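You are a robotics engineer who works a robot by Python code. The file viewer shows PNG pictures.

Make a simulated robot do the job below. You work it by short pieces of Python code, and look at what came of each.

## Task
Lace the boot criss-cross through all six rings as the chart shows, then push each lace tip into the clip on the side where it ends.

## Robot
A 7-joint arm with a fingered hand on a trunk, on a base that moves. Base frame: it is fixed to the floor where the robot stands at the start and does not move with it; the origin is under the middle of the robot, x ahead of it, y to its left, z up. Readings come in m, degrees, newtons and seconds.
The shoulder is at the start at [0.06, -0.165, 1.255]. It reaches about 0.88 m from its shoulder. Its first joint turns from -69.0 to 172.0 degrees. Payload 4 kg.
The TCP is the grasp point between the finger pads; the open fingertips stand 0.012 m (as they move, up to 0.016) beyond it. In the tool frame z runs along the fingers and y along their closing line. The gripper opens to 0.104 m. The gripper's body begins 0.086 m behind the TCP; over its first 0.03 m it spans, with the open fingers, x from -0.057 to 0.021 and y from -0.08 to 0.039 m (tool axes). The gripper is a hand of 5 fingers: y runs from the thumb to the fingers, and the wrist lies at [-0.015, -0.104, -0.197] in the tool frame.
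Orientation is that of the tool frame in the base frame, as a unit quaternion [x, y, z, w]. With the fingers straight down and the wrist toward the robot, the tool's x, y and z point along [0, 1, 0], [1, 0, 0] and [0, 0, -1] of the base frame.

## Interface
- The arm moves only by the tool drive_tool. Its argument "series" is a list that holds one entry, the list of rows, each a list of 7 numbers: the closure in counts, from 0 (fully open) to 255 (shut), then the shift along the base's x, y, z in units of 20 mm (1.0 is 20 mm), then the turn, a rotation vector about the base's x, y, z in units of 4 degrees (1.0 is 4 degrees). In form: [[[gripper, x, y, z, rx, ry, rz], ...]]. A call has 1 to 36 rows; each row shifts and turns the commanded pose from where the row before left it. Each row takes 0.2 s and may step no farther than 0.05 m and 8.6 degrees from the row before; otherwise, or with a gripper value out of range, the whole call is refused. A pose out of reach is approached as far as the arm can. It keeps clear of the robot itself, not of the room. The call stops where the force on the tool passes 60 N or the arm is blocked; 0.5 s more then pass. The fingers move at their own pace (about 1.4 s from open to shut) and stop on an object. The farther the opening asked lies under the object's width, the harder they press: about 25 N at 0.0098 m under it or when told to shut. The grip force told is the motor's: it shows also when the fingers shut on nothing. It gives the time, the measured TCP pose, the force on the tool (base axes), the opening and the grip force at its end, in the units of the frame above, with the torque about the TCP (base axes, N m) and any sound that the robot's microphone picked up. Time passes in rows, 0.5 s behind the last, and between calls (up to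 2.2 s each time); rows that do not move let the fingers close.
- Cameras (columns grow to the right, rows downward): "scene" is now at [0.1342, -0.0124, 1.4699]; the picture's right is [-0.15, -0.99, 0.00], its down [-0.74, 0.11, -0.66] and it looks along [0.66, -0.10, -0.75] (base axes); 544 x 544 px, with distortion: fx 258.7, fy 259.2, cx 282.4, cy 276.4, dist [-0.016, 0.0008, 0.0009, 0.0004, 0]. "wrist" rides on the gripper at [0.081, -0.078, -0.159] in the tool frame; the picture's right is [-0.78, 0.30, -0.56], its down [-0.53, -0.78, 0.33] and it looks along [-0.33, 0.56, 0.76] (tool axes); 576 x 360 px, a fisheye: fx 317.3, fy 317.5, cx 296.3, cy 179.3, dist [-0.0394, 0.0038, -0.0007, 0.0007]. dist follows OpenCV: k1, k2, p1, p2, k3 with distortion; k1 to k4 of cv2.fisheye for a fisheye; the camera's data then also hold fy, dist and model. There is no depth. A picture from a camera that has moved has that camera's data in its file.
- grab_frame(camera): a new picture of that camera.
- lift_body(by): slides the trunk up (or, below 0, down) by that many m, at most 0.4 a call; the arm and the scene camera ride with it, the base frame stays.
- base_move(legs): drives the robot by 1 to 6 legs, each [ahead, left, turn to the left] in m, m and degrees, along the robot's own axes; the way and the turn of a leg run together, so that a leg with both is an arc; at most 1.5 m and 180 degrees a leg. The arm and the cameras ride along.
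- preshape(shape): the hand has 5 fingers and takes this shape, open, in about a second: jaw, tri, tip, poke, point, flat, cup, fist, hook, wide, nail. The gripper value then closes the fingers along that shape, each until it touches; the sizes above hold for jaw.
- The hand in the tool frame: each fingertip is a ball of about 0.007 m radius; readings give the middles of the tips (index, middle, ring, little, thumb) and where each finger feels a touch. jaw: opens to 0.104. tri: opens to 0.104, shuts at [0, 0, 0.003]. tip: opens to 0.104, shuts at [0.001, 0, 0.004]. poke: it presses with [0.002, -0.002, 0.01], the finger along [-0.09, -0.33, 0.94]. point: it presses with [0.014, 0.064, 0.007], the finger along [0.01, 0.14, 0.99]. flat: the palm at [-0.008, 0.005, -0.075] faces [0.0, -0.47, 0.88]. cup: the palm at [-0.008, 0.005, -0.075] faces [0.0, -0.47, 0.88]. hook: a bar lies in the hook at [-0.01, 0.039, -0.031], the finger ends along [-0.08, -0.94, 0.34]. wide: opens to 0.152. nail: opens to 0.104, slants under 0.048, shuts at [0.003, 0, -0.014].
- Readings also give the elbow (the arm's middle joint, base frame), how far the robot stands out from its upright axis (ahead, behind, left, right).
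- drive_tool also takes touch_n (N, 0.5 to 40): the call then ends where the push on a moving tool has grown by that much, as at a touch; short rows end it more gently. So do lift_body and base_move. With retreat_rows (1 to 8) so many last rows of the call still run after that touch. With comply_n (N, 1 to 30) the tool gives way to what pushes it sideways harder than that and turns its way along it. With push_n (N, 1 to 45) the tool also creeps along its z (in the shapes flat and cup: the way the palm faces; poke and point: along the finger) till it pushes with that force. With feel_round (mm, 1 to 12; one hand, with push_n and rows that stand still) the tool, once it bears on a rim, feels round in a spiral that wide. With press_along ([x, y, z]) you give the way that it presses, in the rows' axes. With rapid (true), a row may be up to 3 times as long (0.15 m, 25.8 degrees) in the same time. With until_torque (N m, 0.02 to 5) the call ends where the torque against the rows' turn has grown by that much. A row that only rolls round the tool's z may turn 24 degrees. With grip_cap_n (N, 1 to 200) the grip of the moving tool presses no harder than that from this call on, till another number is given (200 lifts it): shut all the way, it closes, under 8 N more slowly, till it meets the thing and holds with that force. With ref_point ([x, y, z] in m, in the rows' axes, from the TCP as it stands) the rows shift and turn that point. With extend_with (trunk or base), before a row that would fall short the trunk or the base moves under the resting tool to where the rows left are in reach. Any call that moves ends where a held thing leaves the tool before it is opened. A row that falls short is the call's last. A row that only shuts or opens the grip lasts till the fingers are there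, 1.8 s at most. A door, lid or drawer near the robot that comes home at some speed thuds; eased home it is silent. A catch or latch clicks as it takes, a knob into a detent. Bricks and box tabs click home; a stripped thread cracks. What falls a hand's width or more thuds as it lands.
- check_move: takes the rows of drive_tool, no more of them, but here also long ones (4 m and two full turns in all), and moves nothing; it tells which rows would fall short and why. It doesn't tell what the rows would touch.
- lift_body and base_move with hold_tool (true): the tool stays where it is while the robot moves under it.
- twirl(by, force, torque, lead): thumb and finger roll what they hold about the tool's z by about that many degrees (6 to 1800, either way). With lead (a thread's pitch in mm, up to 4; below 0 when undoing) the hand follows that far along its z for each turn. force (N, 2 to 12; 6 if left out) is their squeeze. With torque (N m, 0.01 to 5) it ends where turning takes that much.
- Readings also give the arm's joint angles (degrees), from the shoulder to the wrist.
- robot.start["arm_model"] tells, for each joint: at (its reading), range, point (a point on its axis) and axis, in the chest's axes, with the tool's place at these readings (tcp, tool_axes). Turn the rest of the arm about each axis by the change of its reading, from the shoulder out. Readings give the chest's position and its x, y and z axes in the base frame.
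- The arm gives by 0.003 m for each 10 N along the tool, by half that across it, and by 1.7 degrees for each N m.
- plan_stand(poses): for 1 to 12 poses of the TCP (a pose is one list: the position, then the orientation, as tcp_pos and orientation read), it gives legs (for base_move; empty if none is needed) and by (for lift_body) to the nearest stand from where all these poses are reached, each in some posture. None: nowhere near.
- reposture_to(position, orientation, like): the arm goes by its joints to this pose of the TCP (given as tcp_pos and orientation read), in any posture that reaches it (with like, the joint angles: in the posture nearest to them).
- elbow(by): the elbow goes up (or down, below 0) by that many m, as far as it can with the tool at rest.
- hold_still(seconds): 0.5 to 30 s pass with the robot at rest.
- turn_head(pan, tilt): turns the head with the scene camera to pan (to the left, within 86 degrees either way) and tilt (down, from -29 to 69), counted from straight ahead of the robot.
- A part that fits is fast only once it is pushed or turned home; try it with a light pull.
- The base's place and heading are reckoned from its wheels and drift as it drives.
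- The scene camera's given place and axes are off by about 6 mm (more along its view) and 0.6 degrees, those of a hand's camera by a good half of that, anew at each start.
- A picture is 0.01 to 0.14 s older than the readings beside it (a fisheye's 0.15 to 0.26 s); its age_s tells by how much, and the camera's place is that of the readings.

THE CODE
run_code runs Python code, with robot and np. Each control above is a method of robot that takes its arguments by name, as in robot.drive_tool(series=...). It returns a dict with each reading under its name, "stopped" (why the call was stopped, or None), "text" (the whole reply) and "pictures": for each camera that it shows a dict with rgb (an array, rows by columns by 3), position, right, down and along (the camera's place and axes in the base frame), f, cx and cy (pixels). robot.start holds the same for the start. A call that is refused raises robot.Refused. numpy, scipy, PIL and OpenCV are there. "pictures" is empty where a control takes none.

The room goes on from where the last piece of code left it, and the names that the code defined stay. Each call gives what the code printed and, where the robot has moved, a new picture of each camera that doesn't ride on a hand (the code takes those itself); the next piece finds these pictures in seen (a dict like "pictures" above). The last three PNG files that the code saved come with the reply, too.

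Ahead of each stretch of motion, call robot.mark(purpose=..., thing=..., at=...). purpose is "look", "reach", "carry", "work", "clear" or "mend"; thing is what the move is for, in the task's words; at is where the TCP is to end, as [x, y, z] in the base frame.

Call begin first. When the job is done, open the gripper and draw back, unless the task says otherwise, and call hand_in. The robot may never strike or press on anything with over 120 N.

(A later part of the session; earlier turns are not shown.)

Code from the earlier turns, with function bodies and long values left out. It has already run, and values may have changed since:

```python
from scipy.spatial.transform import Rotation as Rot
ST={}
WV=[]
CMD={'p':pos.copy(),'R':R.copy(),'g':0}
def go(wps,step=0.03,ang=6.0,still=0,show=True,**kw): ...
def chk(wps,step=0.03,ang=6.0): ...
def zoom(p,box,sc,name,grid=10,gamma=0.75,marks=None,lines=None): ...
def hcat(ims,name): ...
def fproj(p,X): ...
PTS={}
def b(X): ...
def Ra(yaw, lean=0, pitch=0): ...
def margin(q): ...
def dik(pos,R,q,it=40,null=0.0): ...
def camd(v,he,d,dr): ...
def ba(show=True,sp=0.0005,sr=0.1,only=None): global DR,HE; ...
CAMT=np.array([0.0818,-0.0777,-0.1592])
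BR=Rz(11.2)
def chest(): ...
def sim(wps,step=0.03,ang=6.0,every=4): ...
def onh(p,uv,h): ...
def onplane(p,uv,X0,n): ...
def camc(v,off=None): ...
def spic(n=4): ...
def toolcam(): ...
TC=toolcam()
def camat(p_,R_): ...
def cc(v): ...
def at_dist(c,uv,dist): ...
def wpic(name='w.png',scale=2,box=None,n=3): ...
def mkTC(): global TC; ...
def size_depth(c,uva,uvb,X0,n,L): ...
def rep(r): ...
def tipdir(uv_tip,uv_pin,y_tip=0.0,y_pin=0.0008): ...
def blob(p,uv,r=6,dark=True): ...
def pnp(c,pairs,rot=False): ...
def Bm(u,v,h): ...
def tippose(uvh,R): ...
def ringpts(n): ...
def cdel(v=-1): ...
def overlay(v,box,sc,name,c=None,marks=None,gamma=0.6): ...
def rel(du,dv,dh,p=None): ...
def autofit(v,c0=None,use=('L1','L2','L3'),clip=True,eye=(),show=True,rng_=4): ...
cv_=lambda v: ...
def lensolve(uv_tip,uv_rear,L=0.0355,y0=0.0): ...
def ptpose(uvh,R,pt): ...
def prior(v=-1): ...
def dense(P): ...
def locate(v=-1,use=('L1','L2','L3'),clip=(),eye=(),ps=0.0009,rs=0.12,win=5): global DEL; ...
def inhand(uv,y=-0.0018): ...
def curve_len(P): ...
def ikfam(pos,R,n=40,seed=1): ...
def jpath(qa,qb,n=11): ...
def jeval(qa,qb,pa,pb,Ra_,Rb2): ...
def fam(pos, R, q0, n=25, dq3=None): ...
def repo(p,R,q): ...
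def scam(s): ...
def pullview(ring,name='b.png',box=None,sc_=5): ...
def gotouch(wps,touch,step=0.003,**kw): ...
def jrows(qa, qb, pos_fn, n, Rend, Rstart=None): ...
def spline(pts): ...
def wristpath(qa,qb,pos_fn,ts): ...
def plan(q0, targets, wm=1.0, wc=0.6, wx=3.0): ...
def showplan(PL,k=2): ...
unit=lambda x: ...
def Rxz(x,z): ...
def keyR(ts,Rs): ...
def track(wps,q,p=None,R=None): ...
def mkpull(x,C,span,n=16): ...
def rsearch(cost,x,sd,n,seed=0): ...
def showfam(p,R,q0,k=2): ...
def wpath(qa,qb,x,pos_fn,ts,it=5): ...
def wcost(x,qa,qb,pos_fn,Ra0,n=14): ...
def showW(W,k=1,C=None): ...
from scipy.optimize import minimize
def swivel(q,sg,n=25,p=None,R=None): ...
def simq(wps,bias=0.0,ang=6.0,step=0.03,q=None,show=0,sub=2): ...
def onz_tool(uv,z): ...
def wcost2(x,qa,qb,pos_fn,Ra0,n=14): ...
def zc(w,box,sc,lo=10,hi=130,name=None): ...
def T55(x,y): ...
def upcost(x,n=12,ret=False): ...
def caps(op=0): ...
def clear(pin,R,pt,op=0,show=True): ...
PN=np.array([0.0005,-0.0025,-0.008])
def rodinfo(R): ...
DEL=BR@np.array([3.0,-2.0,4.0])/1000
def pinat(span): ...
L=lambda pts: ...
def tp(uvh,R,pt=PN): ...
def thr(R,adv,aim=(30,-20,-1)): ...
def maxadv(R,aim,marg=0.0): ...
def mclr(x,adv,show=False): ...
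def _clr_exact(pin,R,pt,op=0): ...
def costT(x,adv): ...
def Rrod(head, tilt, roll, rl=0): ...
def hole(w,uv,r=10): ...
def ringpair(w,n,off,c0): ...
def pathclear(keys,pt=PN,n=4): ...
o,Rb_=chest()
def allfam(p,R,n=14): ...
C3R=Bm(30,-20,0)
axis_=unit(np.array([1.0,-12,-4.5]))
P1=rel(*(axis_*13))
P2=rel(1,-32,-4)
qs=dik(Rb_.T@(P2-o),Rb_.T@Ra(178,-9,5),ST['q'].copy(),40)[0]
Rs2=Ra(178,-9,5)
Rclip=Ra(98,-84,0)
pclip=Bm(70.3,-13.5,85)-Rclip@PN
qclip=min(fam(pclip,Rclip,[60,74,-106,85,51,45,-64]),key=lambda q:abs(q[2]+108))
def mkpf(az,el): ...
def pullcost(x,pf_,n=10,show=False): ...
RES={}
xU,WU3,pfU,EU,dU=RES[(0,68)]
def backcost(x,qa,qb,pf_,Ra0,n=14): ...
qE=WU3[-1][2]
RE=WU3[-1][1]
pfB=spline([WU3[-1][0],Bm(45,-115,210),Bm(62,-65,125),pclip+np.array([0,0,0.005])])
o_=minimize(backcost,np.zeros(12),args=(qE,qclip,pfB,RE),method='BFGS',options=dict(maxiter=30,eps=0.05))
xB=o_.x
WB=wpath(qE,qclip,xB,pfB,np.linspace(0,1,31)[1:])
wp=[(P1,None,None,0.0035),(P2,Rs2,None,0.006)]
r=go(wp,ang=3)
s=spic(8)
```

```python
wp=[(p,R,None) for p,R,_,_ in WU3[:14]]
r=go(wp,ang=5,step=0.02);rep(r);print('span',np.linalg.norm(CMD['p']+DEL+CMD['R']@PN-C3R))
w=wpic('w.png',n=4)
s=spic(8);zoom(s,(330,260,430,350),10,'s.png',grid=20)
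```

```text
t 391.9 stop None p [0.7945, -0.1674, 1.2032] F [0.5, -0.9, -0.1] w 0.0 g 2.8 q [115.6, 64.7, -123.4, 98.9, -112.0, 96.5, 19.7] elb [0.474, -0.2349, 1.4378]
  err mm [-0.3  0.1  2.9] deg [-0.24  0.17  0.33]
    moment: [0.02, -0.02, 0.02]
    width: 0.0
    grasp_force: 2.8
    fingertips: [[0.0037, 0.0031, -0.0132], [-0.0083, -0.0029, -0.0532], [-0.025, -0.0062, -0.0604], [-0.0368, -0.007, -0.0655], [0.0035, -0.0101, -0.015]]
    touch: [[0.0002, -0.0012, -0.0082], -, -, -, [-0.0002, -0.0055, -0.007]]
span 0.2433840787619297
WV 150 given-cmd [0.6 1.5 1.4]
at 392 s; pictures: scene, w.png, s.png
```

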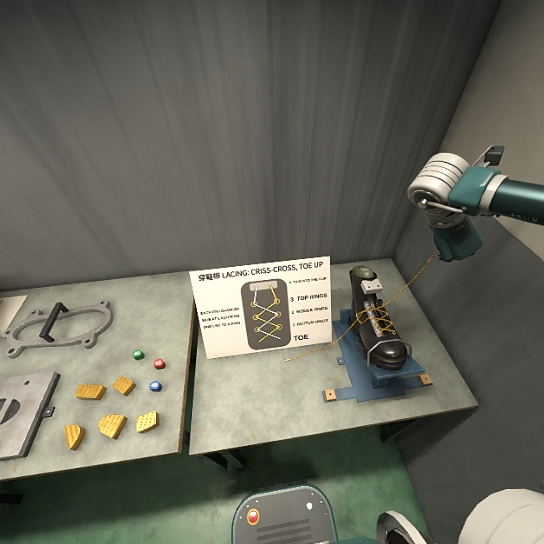

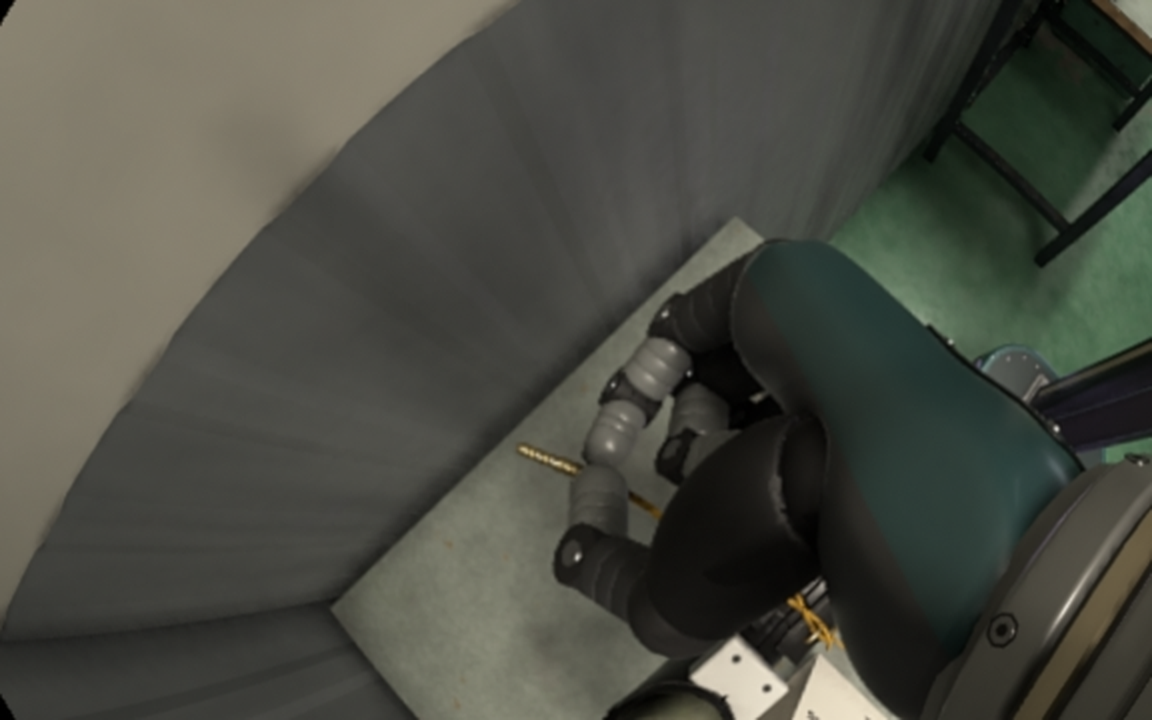

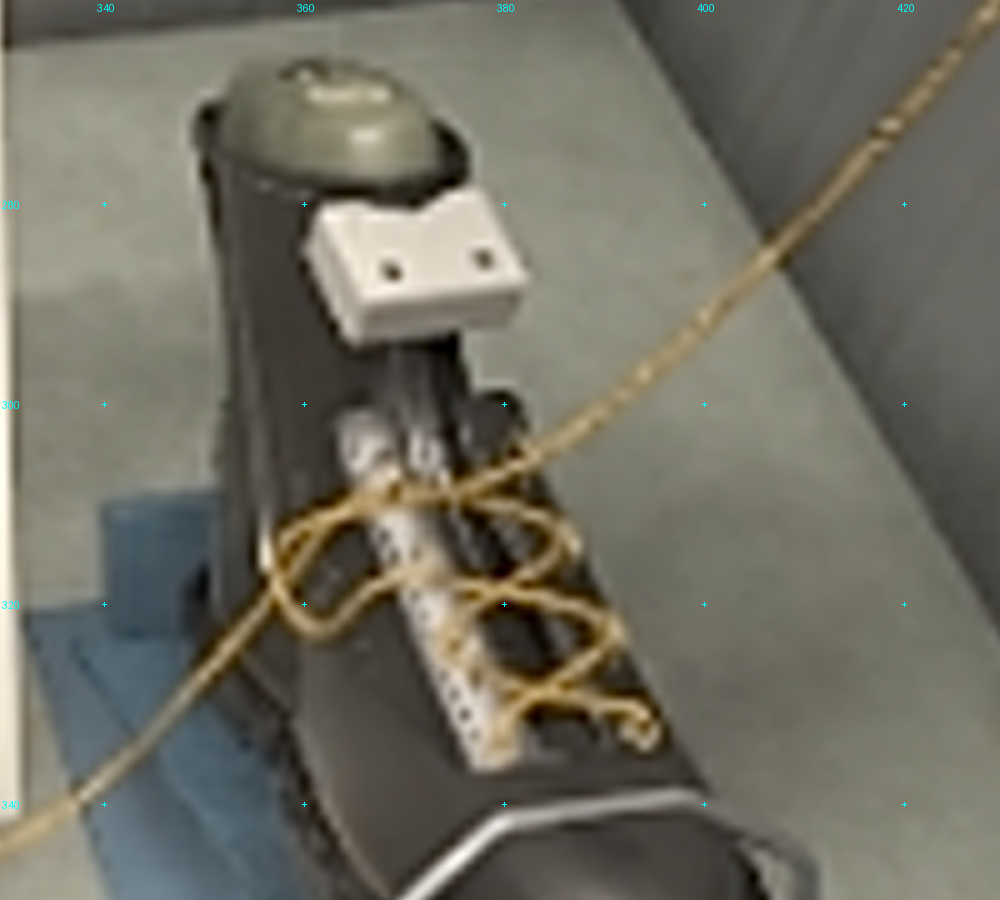

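```python
w=wpic(None,n=10)
I1=zoom(w,(380,280,440,340),14,None,gamma=0.7);I2=overlay(-1,(380,280,440,340),14,None,gamma=0.7);hcat([I1,I2],'z.png')
s=spic(20);zoom(s,(348,296,392,332),24,'s.png',grid=10,gamma=1.0)
```

```text
WV 151 given-cmd [0.6 1.5 1.4]
at 392 s; pictures: z.png, s.png
```

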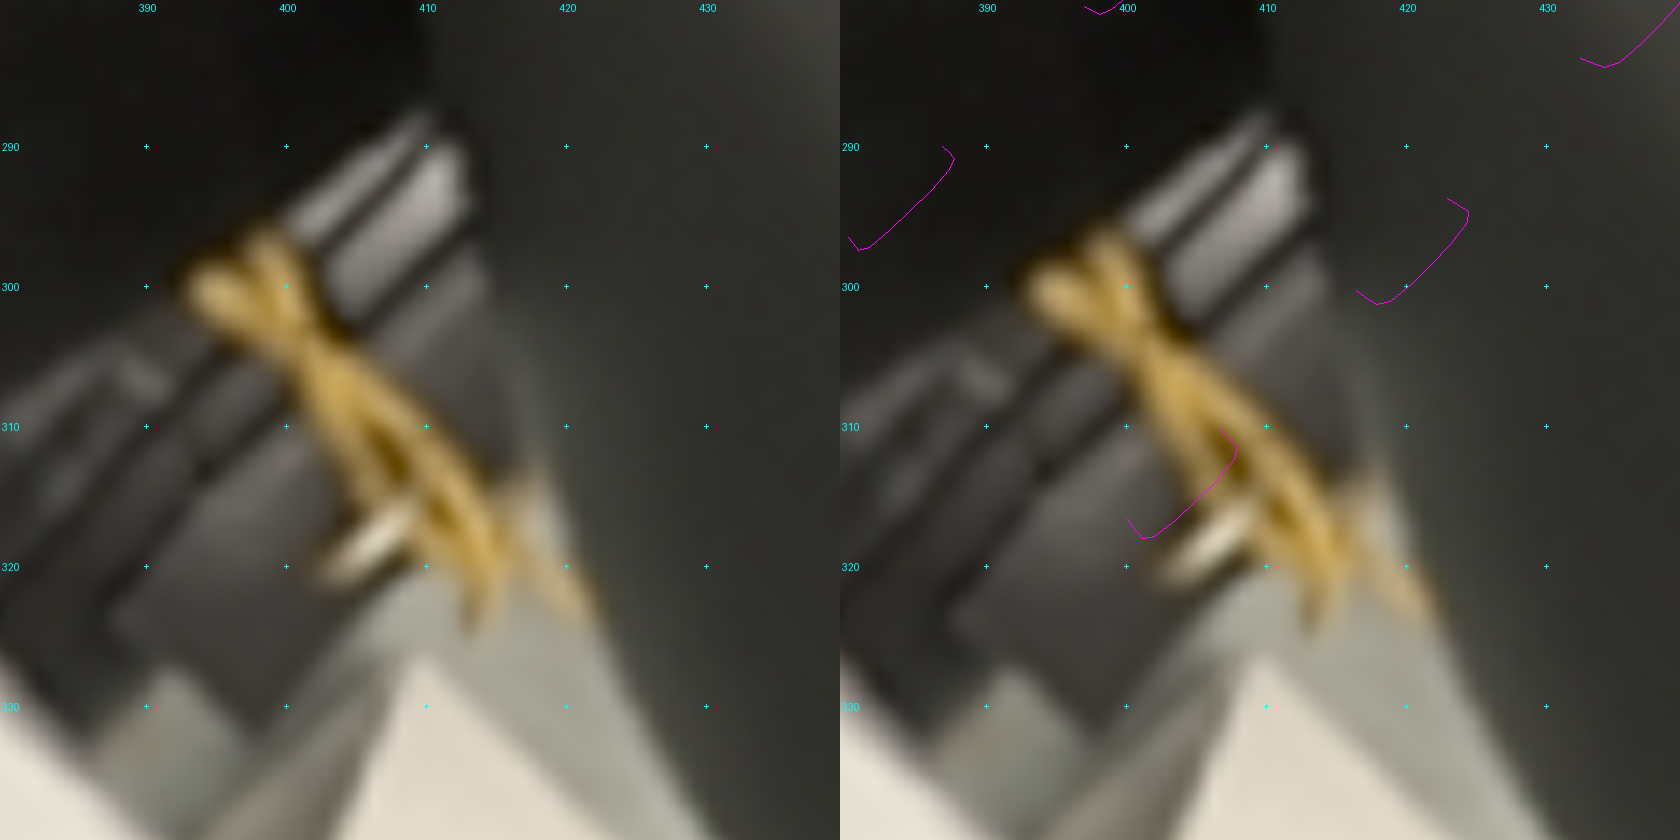

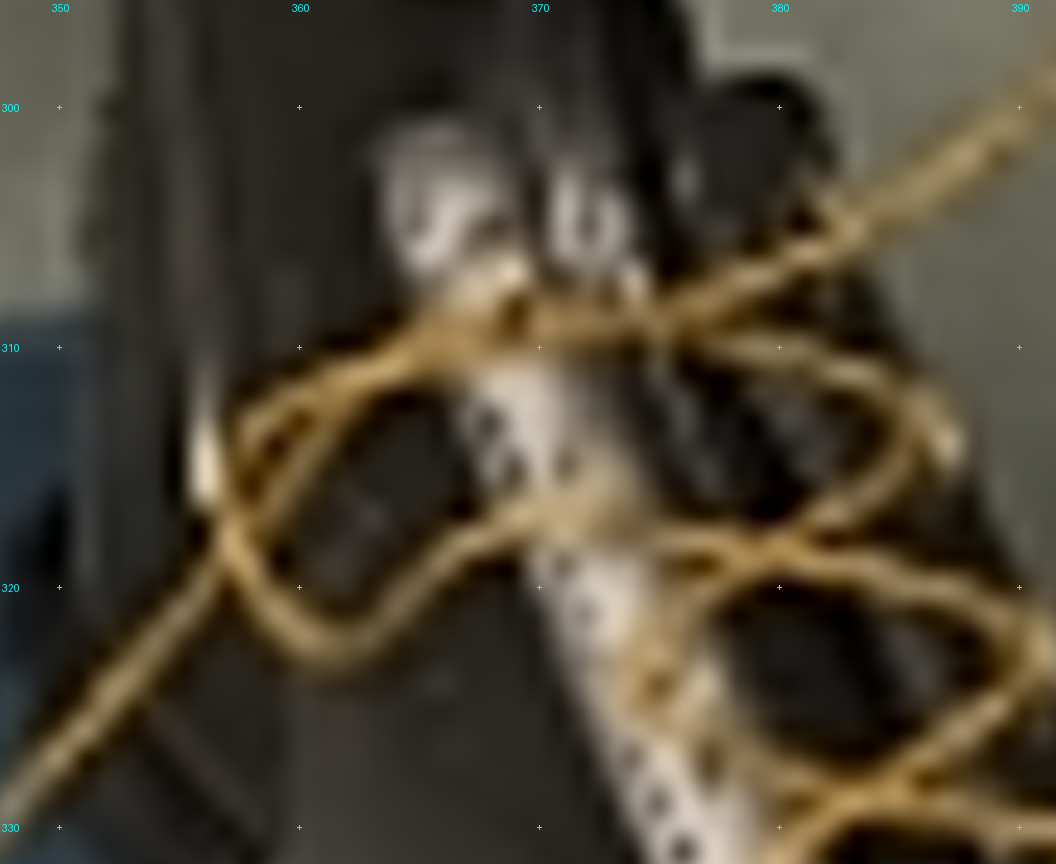

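```python
wp=[(p,R,None) for p,R,_,_ in WU3[14:19]]
r=go(wp,ang=5,step=0.013);rep(r);print('span',np.linalg.norm(CMD['p']+DEL+CMD['R']@PN-C3R))
w=wpic('w.png',n=4)
s=spic(12);zoom(s,(340,270,420,350),12,'s.png',grid=20)
```

```text
t 394.5 stop None p [0.789, -0.1867, 1.2885] F [0.1, 0.3, 0.0] w 0.0 g 3.2 q [124.0, 74.4, -118.8, 108.0, -121.5, 98.3, 16.5] elb [0.4261, -0.266, 1.4326]
  err mm [0.2 1.  3.6] deg [-0.54  0.34  0.33]
    moment: [-0.03, 0.01, -0.01]
    width: 0.0
    grasp_force: 3.2
    fingertips: [[0.0037, 0.0031, -0.0132], [-0.0083, -0.0029, -0.0532], [-0.025, -0.0062, -0.0604], [-0.0368, -0.007, -0.0655], [0.0035, -0.0101, -0.015]]
    touch: [[0.0002, -0.0012, -0.0078], -, -, -, [0.0002, -0.005, -0.0074]]
span 0.32747076541724973
WV 152 given-cmd [-0.7  0.8  2.3]
at 395 s; pictures: scene, w.png, s.png
```

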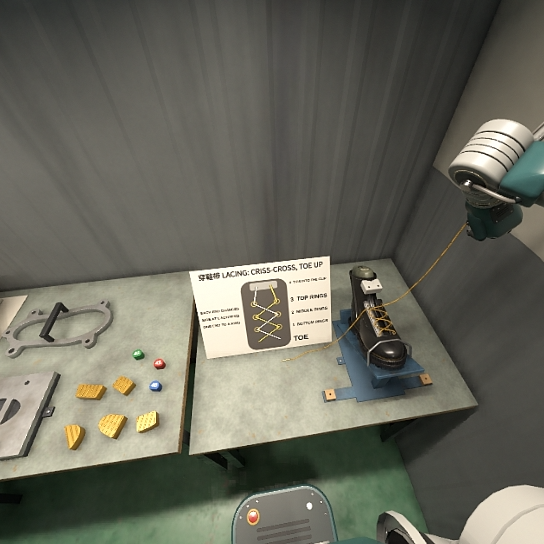

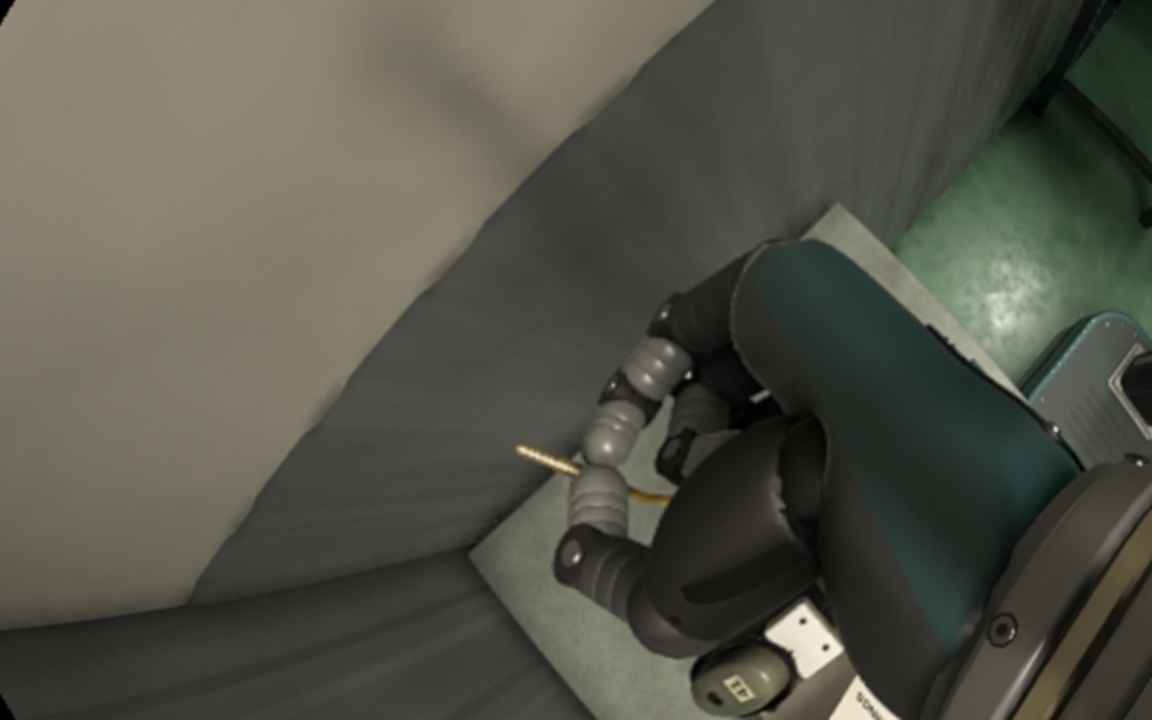

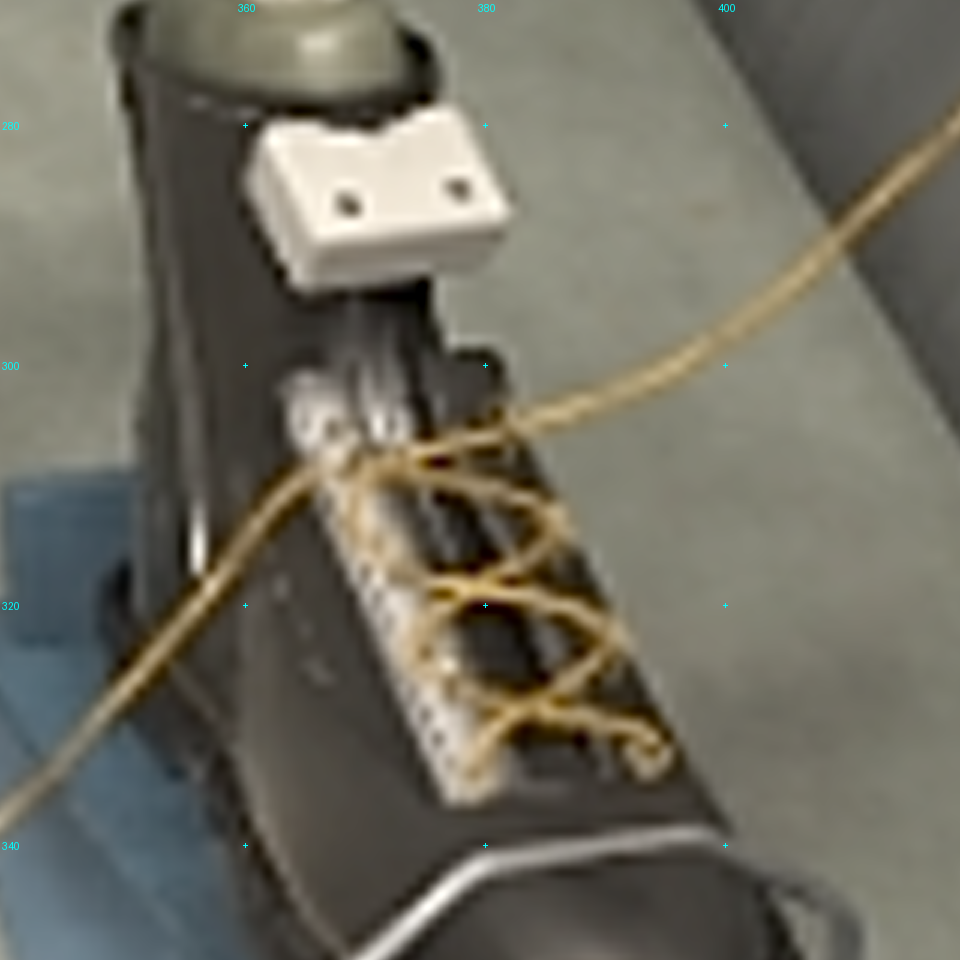

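```python
pn=CMD['p']+DEL+CMD['R']@PN;dd=unit(unit(pn-C3R)+unit(WU3[-1][0]-WU3[-2][0]))
r=gotouch([(CMD['p']+dd*0.021,WU3[-1][1],None)],1.4,step=0.003);rep(r);print(r['stopped'],'span',np.linalg.norm(CMD['p']+DEL+CMD['R']@PN-C3R))
w=wpic('w.png',n=4)
s=spic(12);zoom(s,(340,270,420,350),12,'s.png',grid=20)
```

```text
t 397.9 stop None p [0.7882, -0.1936, 1.3078] F [0.0, -0.2, -0.8] w 0.0 g 3.1 q [127.6, 76.0, -119.9, 108.9, -122.3, 97.7, 15.5] elb [0.4153, -0.2695, 1.4335]
    moment: [0.01, -0.01, -0.01]
    width: 0.0
    grasp_force: 3.1
    fingertips: [[0.0037, 0.0031, -0.0132], [-0.0083, -0.0029, -0.0532], [-0.025, -0.0062, -0.0604], [-0.0368, -0.007, -0.0655], [0.0035, -0.0101, -0.015]]
    touch: [[0.0001, -0.0015, -0.0082], -, -, -, [0.0001, -0.0053, -0.0071]]
None span 0.34813425011348414
WV 153 given-cmd [1.1 0.5 1.4]
at 398 s; pictures: scene, w.png, s.png
```

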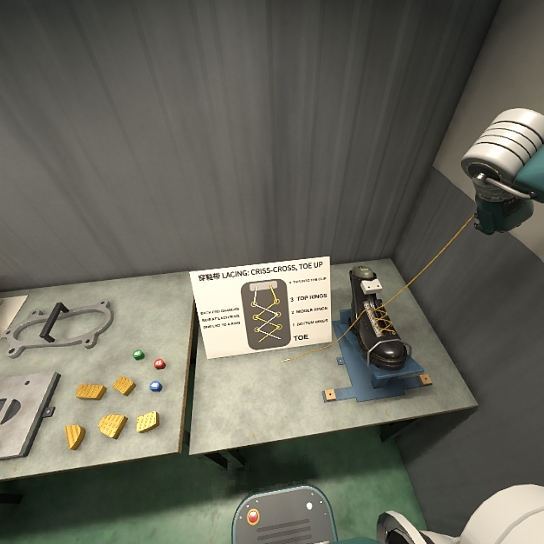

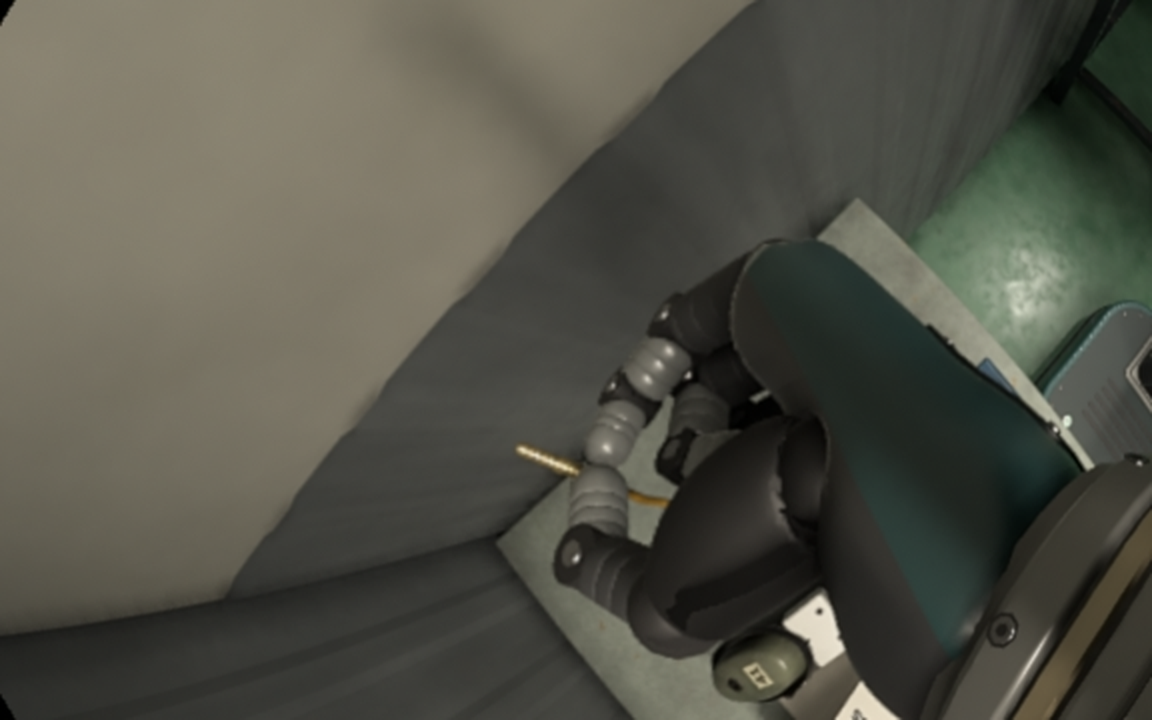

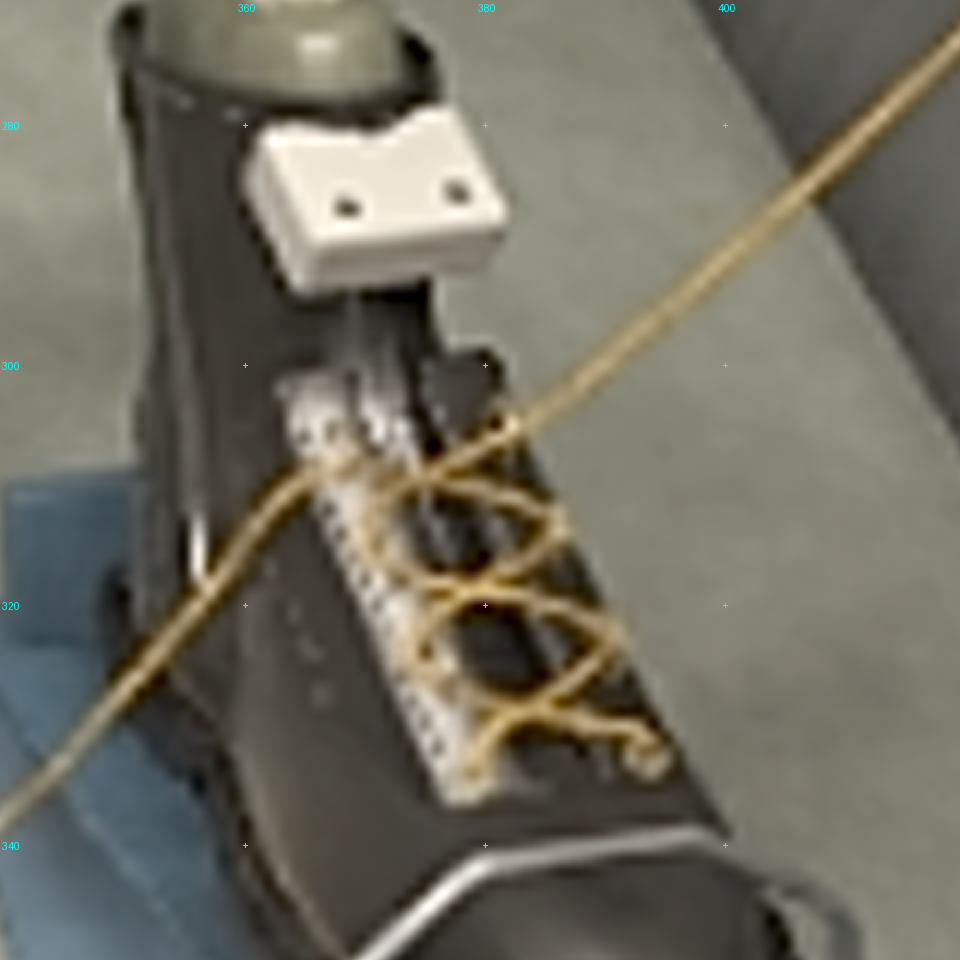

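```python
w=wpic(None,n=16)
zoom(w,(248,208,340,268),14,'z.png',gamma=0.8)
zoom(WV[150],(248,208,340,268),14,'z2.png',gamma=0.7)
```

```text
WV 154 given-cmd [1.  0.5 1.5]
at 398 s; pictures: z.png, z2.png
```

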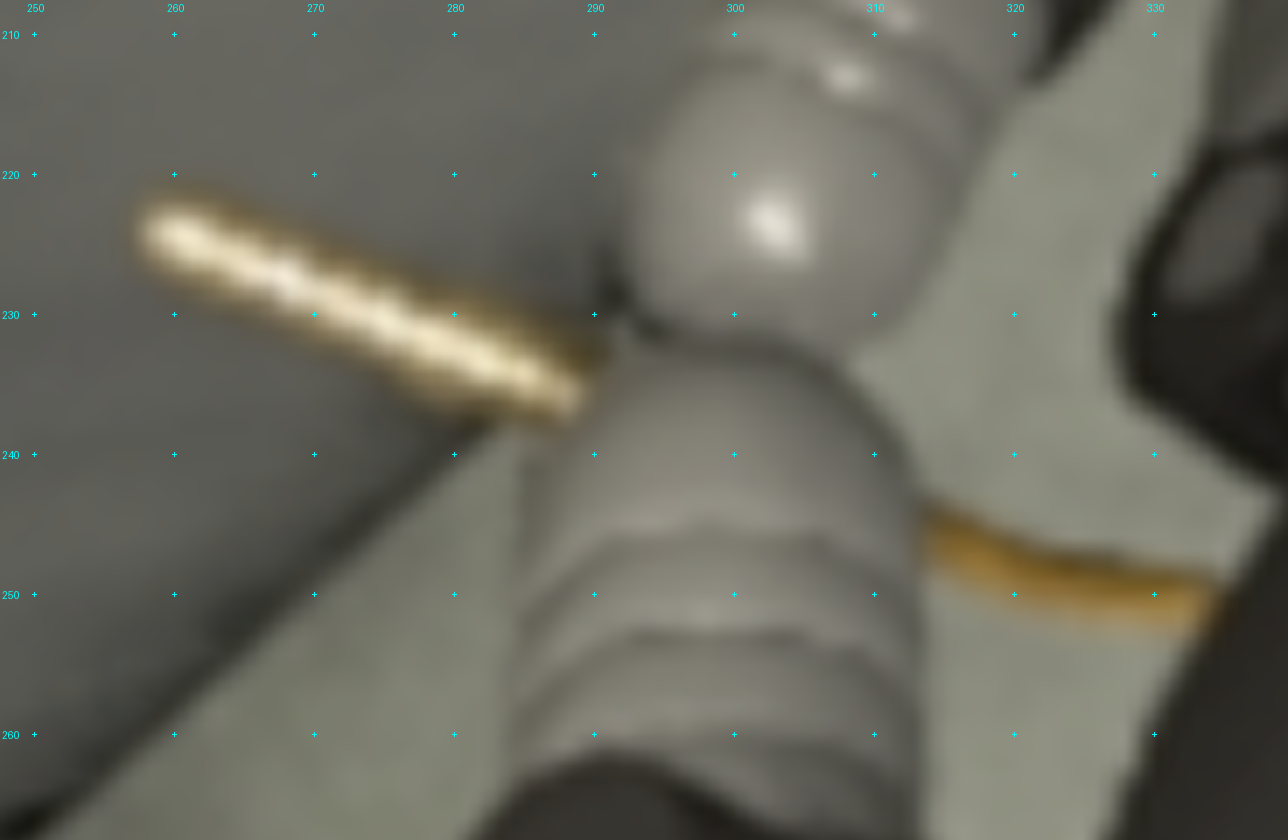

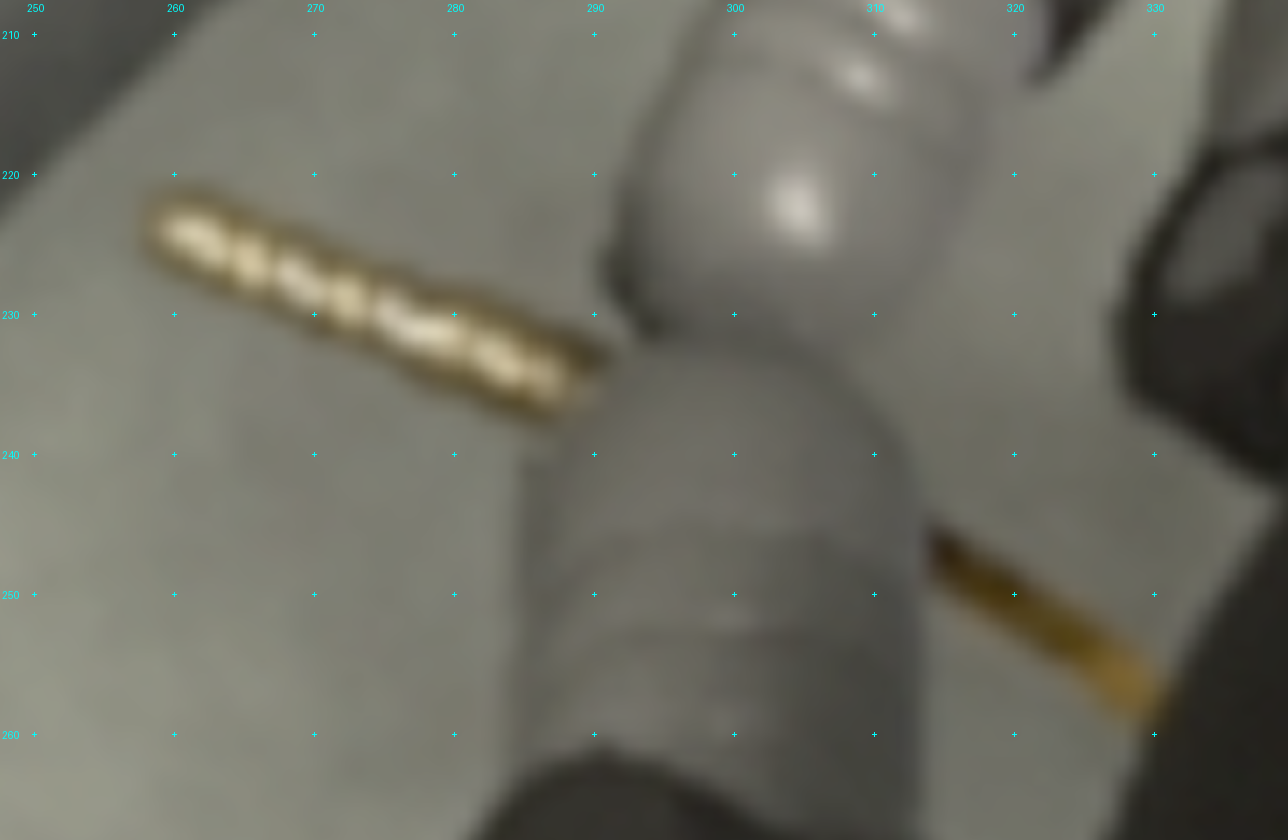

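```python
hcat([zoom(WV[i],(270,215,340,265),12,None,gamma=0.7) for i in (128,129)],'z.png')
for nm,d_ in (('x',(1,0,0)),('yaw-6',(1,-0.105,0)),('yaw-9',(1,-0.16,0)),('pitch12',(1,0,0.21)),('y-6p5',(1,-0.105,0.09)),('y-3p10',(1,-0.05,0.18))):
    d_=unit(np.array(d_,float));P0=np.array([0,-0.0033,-0.0076]);uv=fproj(TC,np.array([P0+d_*0.027,P0,P0-d_*0.008]));dv=uv[2]-uv[0];print(nm,np.round(uv,1).tolist(),np.degrees(np.arctan2(dv[1],dv[0])).round(1))
```

```text
x [[261.2, 217.8], [298.6, 240.1], [308.9, 246.1]] 30.6
yaw-6 [[259.7, 222.2], [298.6, 240.1], [309.2, 244.8]] 24.5
yaw-9 [[259.0, 224.6], [298.6, 240.1], [309.3, 244.1]] 21.2
pitch12 [[257.4, 220.5], [298.6, 240.1], [310.3, 245.5]] 25.3
y-6p5 [[257.8, 223.2], [298.6, 240.1], [309.9, 244.6]] 22.3
y-3p10 [[257.1, 222.1], [298.6, 240.1], [310.3, 245.0]] 23.3
at 398 s; pictures: z.png
```

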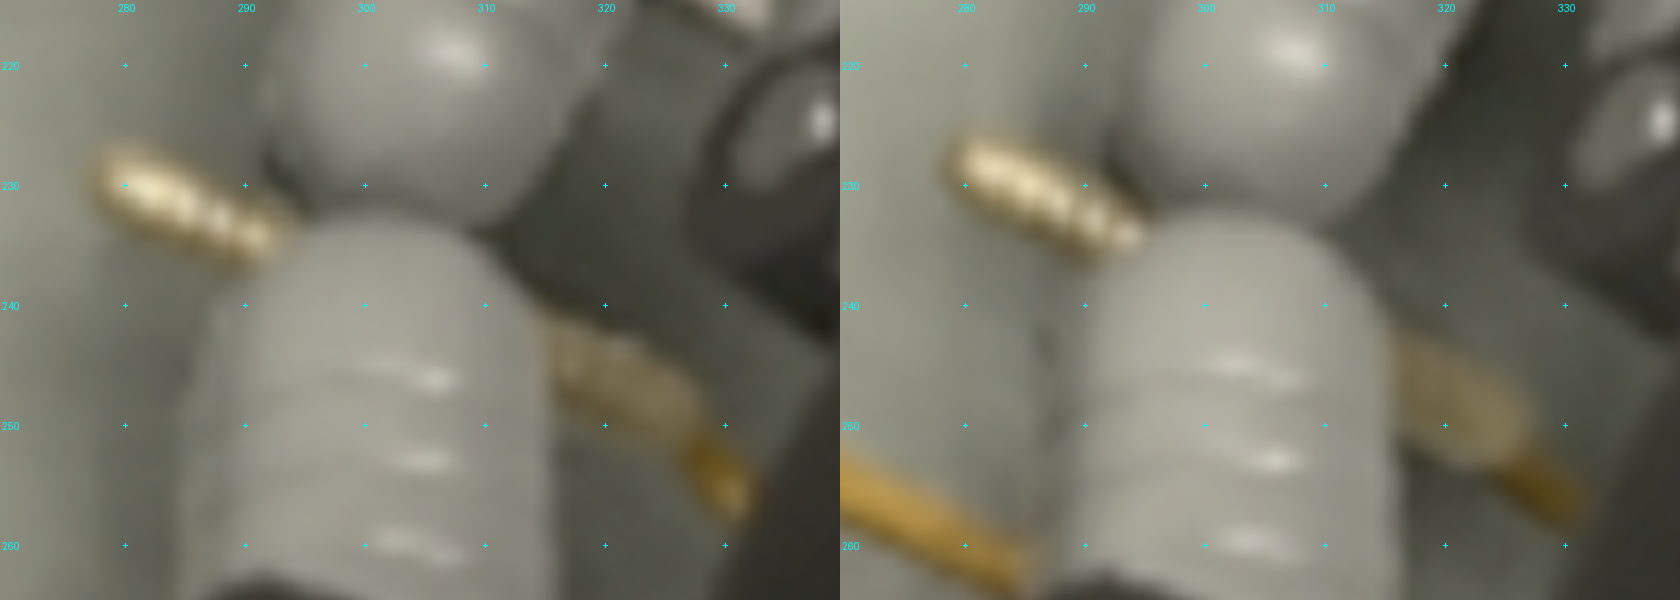

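```python
Tp=onz_tool((257.5,223.5),-0.0041);PR=np.array([0.0,-0.0033,-0.0076]);dR=unit(Tp-PR);print(dR)
def Rins(yaw,dR):
    ax=np.cross(dR,[1,0,0]);Rf=Rot.from_rotvec(unit(ax)*np.arccos(dR[0])).as_matrix()
    return Ra(yaw,-90,0)@Rf
Rc_=Rins(98,dR);print(BR.T@Rc_@dR,BR.T@Rc_)
HR=b(PTS['CR']);HR[2]=41.5
for dep in (0,10,12,14,16): clear(HR-[0,0,dep],Rc_,Tp,0)
pH=Bm(*(HR+[0,-3,42]))-Rc_@Tp
qE=ST['q'].copy();RE=CMD['R'].copy();o,Rb_=chest()
qE=dik(Rb_.T@(CMD['p']-o),Rb_.T@RE,qE,30)[0]
qclip=min(fam(pH,Rc_,[65,74,-109,81,38,50,-52]),key=lambda q:abs(q[2]+112));print(np.round(qclip))
pfB=spline([CMD['p'].copy(),Bm(42,-122,230),Bm(62,-72,150),pH])
o_=minimize(backcost,xB,args=(qE,qclip,pfB,RE),method='BFGS',options=dict(maxiter=30,eps=0.05));print(o_.fun,np.round(o_.x))
xB=o_.x;WB=wpath(qE,qclip,xB,pfB,np.linspace(0,1,27)[1:]);showW(WB,2,C3R)
wp=[(p,R,None) for p,R,_,_ in WB[:-1]]+[(pH,Rc_,None)]
q,em,Q=simq(wp,ang=8,show=5);print(np.round(q),em,np.abs(np.diff(Q,axis=0)).max(0).round(),len(Q))
```

```text
tool [26.5 -5.9 -4.1]
[ 0.9868 -0.0954  0.1306]
[-0. -0. -1.] [[-0.1426 -0.1323  0.9809]
 [ 0.0763  0.9866  0.1442]
 [-0.9868  0.0954 -0.1306]]
[ 70.3 -13.5  41.5] {}
[ 70.3 -13.5  31.5] {}
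[ 70.3 -13.5  29.5] {}
[ 70.3 -13.5  27.5] {'clip': (3.4, 'index0')}
[ 70.3 -13.5  25.5] {'clip': (1.4, 'index0')}
[  68.   76. -109.   83.   38.   51.  -45.]
14.0516905779715 [  3. -14.  -6.  23.   3. -27. -18.  39.   1. -15. -17.  23.]
1 [  33 -144  299] [ 126   77 -118  106 -114   92   19] x [ 0.04 -0.87  0.5 ] z [ 0.8  -0.27 -0.54] cam [ -44 -139  478] wr [-62 -34 469] span 0.324
3 [  35 -139  280] [ 124   79 -116  103 -106   87   21] x [-0.02 -0.95  0.32] z [ 0.8  -0.2  -0.56] cam [ -48 -165  454] wr [-61 -59 465] span 0.304
5 [  37 -133  260] [ 121   81 -114  101  -99   81   23] x [-0.09 -0.99  0.13] z [ 0.82 -0.15 -0.56] cam [ -55 -187  423] wr [-62 -84 455] span 0.284
7 [  40 -126  241] [ 118   83 -113   99  -91   74   26] x [-0.17 -0.98 -0.07] z [ 0.83 -0.1  -0.54] cam [ -65 -202  387] wr [ -67 -107  437] span 0.264
9 [  43 -119  223] [ 114   85 -112   97  -84   67   27] x [-0.23 -0.94 -0.25] z [ 0.85 -0.07 -0.52] cam [ -74 -211  348] wr [ -72 -126  414] span 0.244
11 [  47 -110  204] [ 110   86 -112   95  -75   60   27] x [-0.28 -0.86 -0.43] z [ 0.86 -0.03 -0.5 ] cam [ -81 -215  308] wr [ -75 -145  388] span 0.224
13 [  51 -101  186] [ 105   87 -111   92  -63   53   22] x [-0.3  -0.76 -0.58] z [ 0.88  0.02 -0.48] cam [ -83 -217  267] wr [ -77 -162  359] span 0.204
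15 [ 56 -90 170] [  99   86 -111   89  -48   49   13] x [-0.3  -0.64 -0.71] z [ 0.89  0.08 -0.45] cam [ -83 -215  225] wr [ -79 -177  326] span 0.186
17 [ 60 -77 155] [  93   85 -111   86  -30   46    2] x [-0.28 -0.51 -0.81] z [ 0.91  0.14 -0.4 ] cam [ -83 -206  185] wr [ -81 -185  290] span 0.168
19 [ 65 -63 142] [  86   83 -110   84  -13   45  -10] x [-0.26 -0.37 -0.89] z [ 0.92  0.17 -0.34] cam [ -82 -191  146] wr [ -84 -186  254] span 0.152
21 [ 69 -47 130] [  80   81 -110   83    4   46  -22] x [-0.23 -0.23 -0.95] z [ 0.94  0.19 -0.28] cam [ -81 -170  110] wr [ -88 -181  217] span 0.138
23 [ 73 -30 120] [  74   79 -109   82   21   48  -33] x [-0.19 -0.08 -0.98] z [ 0.96  0.19 -0.2 ] cam [ -80 -142   75] wr [ -93 -168  179] span 0.128
25 [ 77 -12 110] [  68   76 -109   83   38   51  -45] x [-0.14  0.08 -0.99] z [ 0.98  0.14 -0.13] cam [ -80 -106   42] wr [-100 -145  140] span 0.120
4 e0.0000 [ 124   80 -117  102 -102   84   22] [  36. -136.  270.] elb [-366. -166.  428.]
9 e0.0000 [ 119   85 -117   97  -84   66   27] [  43. -119.  223.] elb [-389. -172.  408.]
14 e0.0000 [ 111   86 -121   91  -55   50   18] [ 54. -95. 178.] elb [-394. -172.  398.]
19 e0.0000 [  96   83 -122   84  -10   44  -12] [ 65. -63. 142.] elb [-374. -169.  390.]
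24 e0.0000 [  77   77 -117   82   32   50  -41] [ 75. -21. 115.] elb [-344. -161.  363.]
[  73.   75. -115.   83.   40.   52.  -46.] 1.0208382216184726e-09 [4. 1. 1. 2. 9. 4. 6.] 26
at 398 s; pictures: none, as the robot has not moved
```

```python
chk(wp,0.03,8)
robot.mark(purpose='carry',thing='right lace tip to the right hole of the clip',at=pH.tolist())
r=go(wp,ang=8,still=2);rep(r)
w=wpic('w.png',n=8)
s=spic(12);zoom(s,(340,250,460,370),8,'s.png',grid=20)
```

```text
26 every row is in reach
fingertips at the last pose, as now bent (base frame): [[0.794, -0.05, 1.097], [0.761, -0.071, 1.114], [0.758, -0.076, 1.131], [0.754, -0.08, 1.144], [0.797, -0.064, 1.097]]
t 404.1 stop None p [0.8079, -0.048, 1.0992] F [0.0, -0.4, 0.4] w 0.0 g 2.6 q [70.5, 76.4, -111.6, 83.4, 38.4, 50.4, -45.5] elb [0.4217, -0.2701, 1.3445]
  err mm [0.6 1.8 2.9] deg [-0.35 -0.44  0.09]
    mean force: [-0.28, -0.17, 0.22]
    moment: [0.02, -0.01, 0.02]
    width: 0.0
    grasp_force: 2.6
    fingertips: [[0.0037, 0.0036, -0.0139], [-0.0083, -0.0029, -0.0532], [-0.025, -0.0062, -0.0604], [-0.0368, -0.007, -0.0655], [0.0035, -0.0095, -0.0144]]
WV 155 given-cmd [1.3 1.7 4.5]
at 404 s; pictures: scene, w.png, s.png
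```

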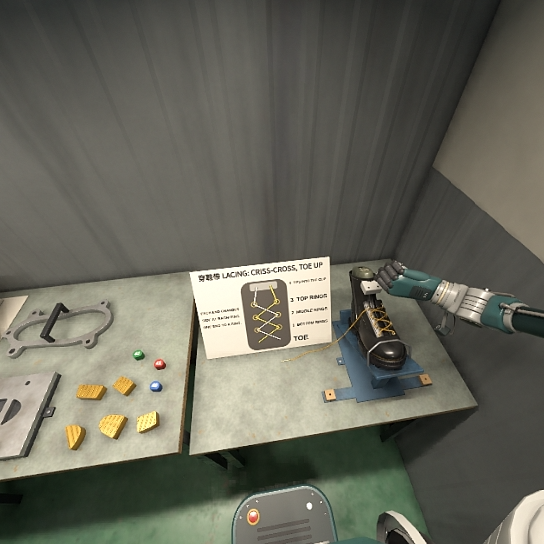

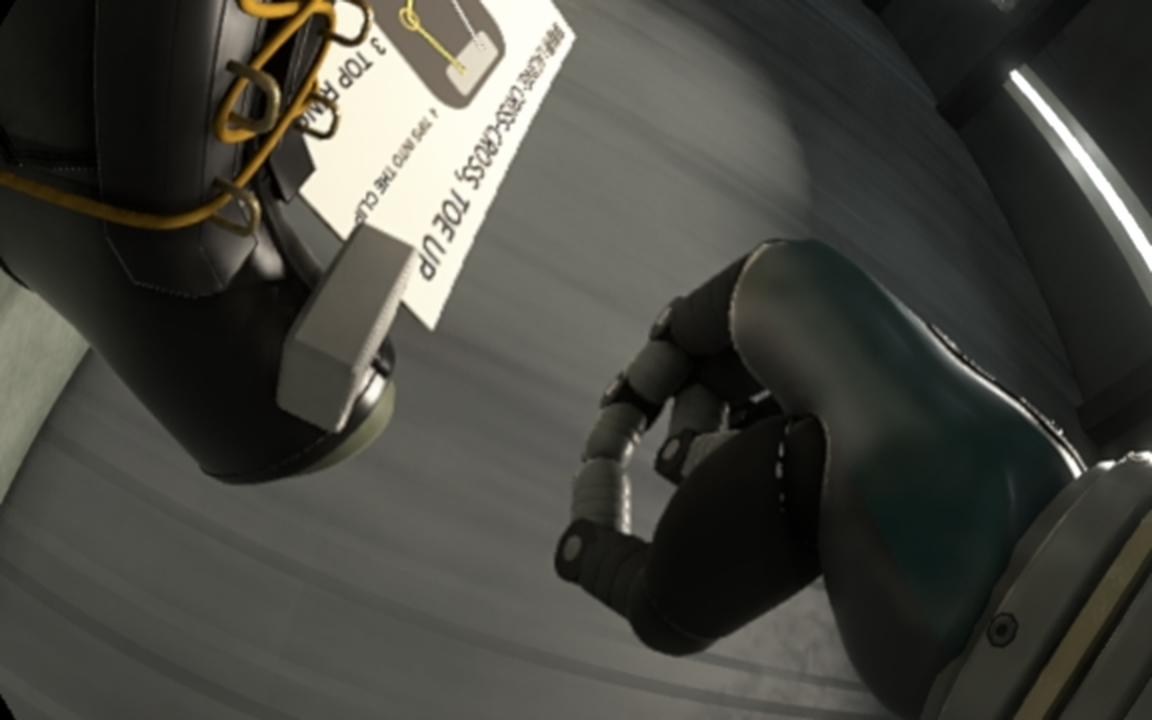

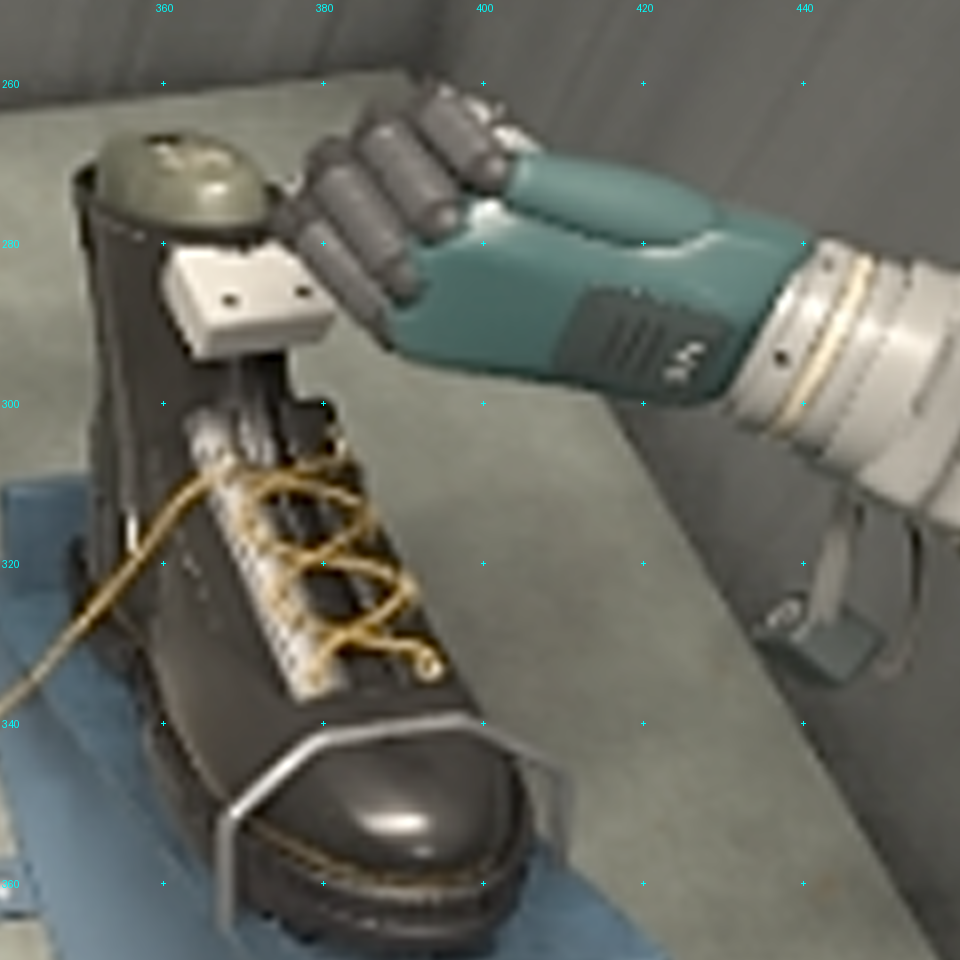

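```python
print(r['text'])
s=spic(16);zoom(s,(330,240,490,420),6,'s.png',grid=20,gamma=0.6)
zoom(w,(0,0,200,260),4,'z.png',grid=20,gamma=0.5)
```

```text
time_s: 404.1
tcp_pos: [0.8079, -0.048, 1.0992]
orientation: [-0.095, 0.744, 0.141, 0.646]
contact_force: [0.0, -0.4, 0.4]
mean force: [-0.28, -0.17, 0.22]
moment: [0.02, -0.01, 0.02]
width: 0.0
grasp_force: 2.6
shape: nail
fingertips: [[0.0037, 0.0036, -0.0139], [-0.0083, -0.0029, -0.0532], [-0.025, -0.0062, -0.0604], [-0.0368, -0.007, -0.0655], [0.0035, -0.0095, -0.0144]]
joint angles: [70.5, 76.4, -111.6, 83.4, 38.4, 50.4, -45.5]
elbow: [0.4217, -0.2701, 1.3445]
joints allow a turn about the tool's z of: [190.0, -60.0]
trunk travel left (down, up): [-0.874, 0.036]
robot x, y, heading: [0.1771, 0.1759, 11.6]
stands out: [0.57, 0.24, 0.24, 0.559]
chest position: [0.181, 0.1764, 1.3825]
chest axes: [[0.9804, 0.1971, -0.0018], [-0.1971, 0.9804, 0.004], [0.0025, -0.0036, 1.0]]
head pan, tilt: [-8.5, 48.3]
heard: thud
at 404 s; pictures: s.png, z.png
```

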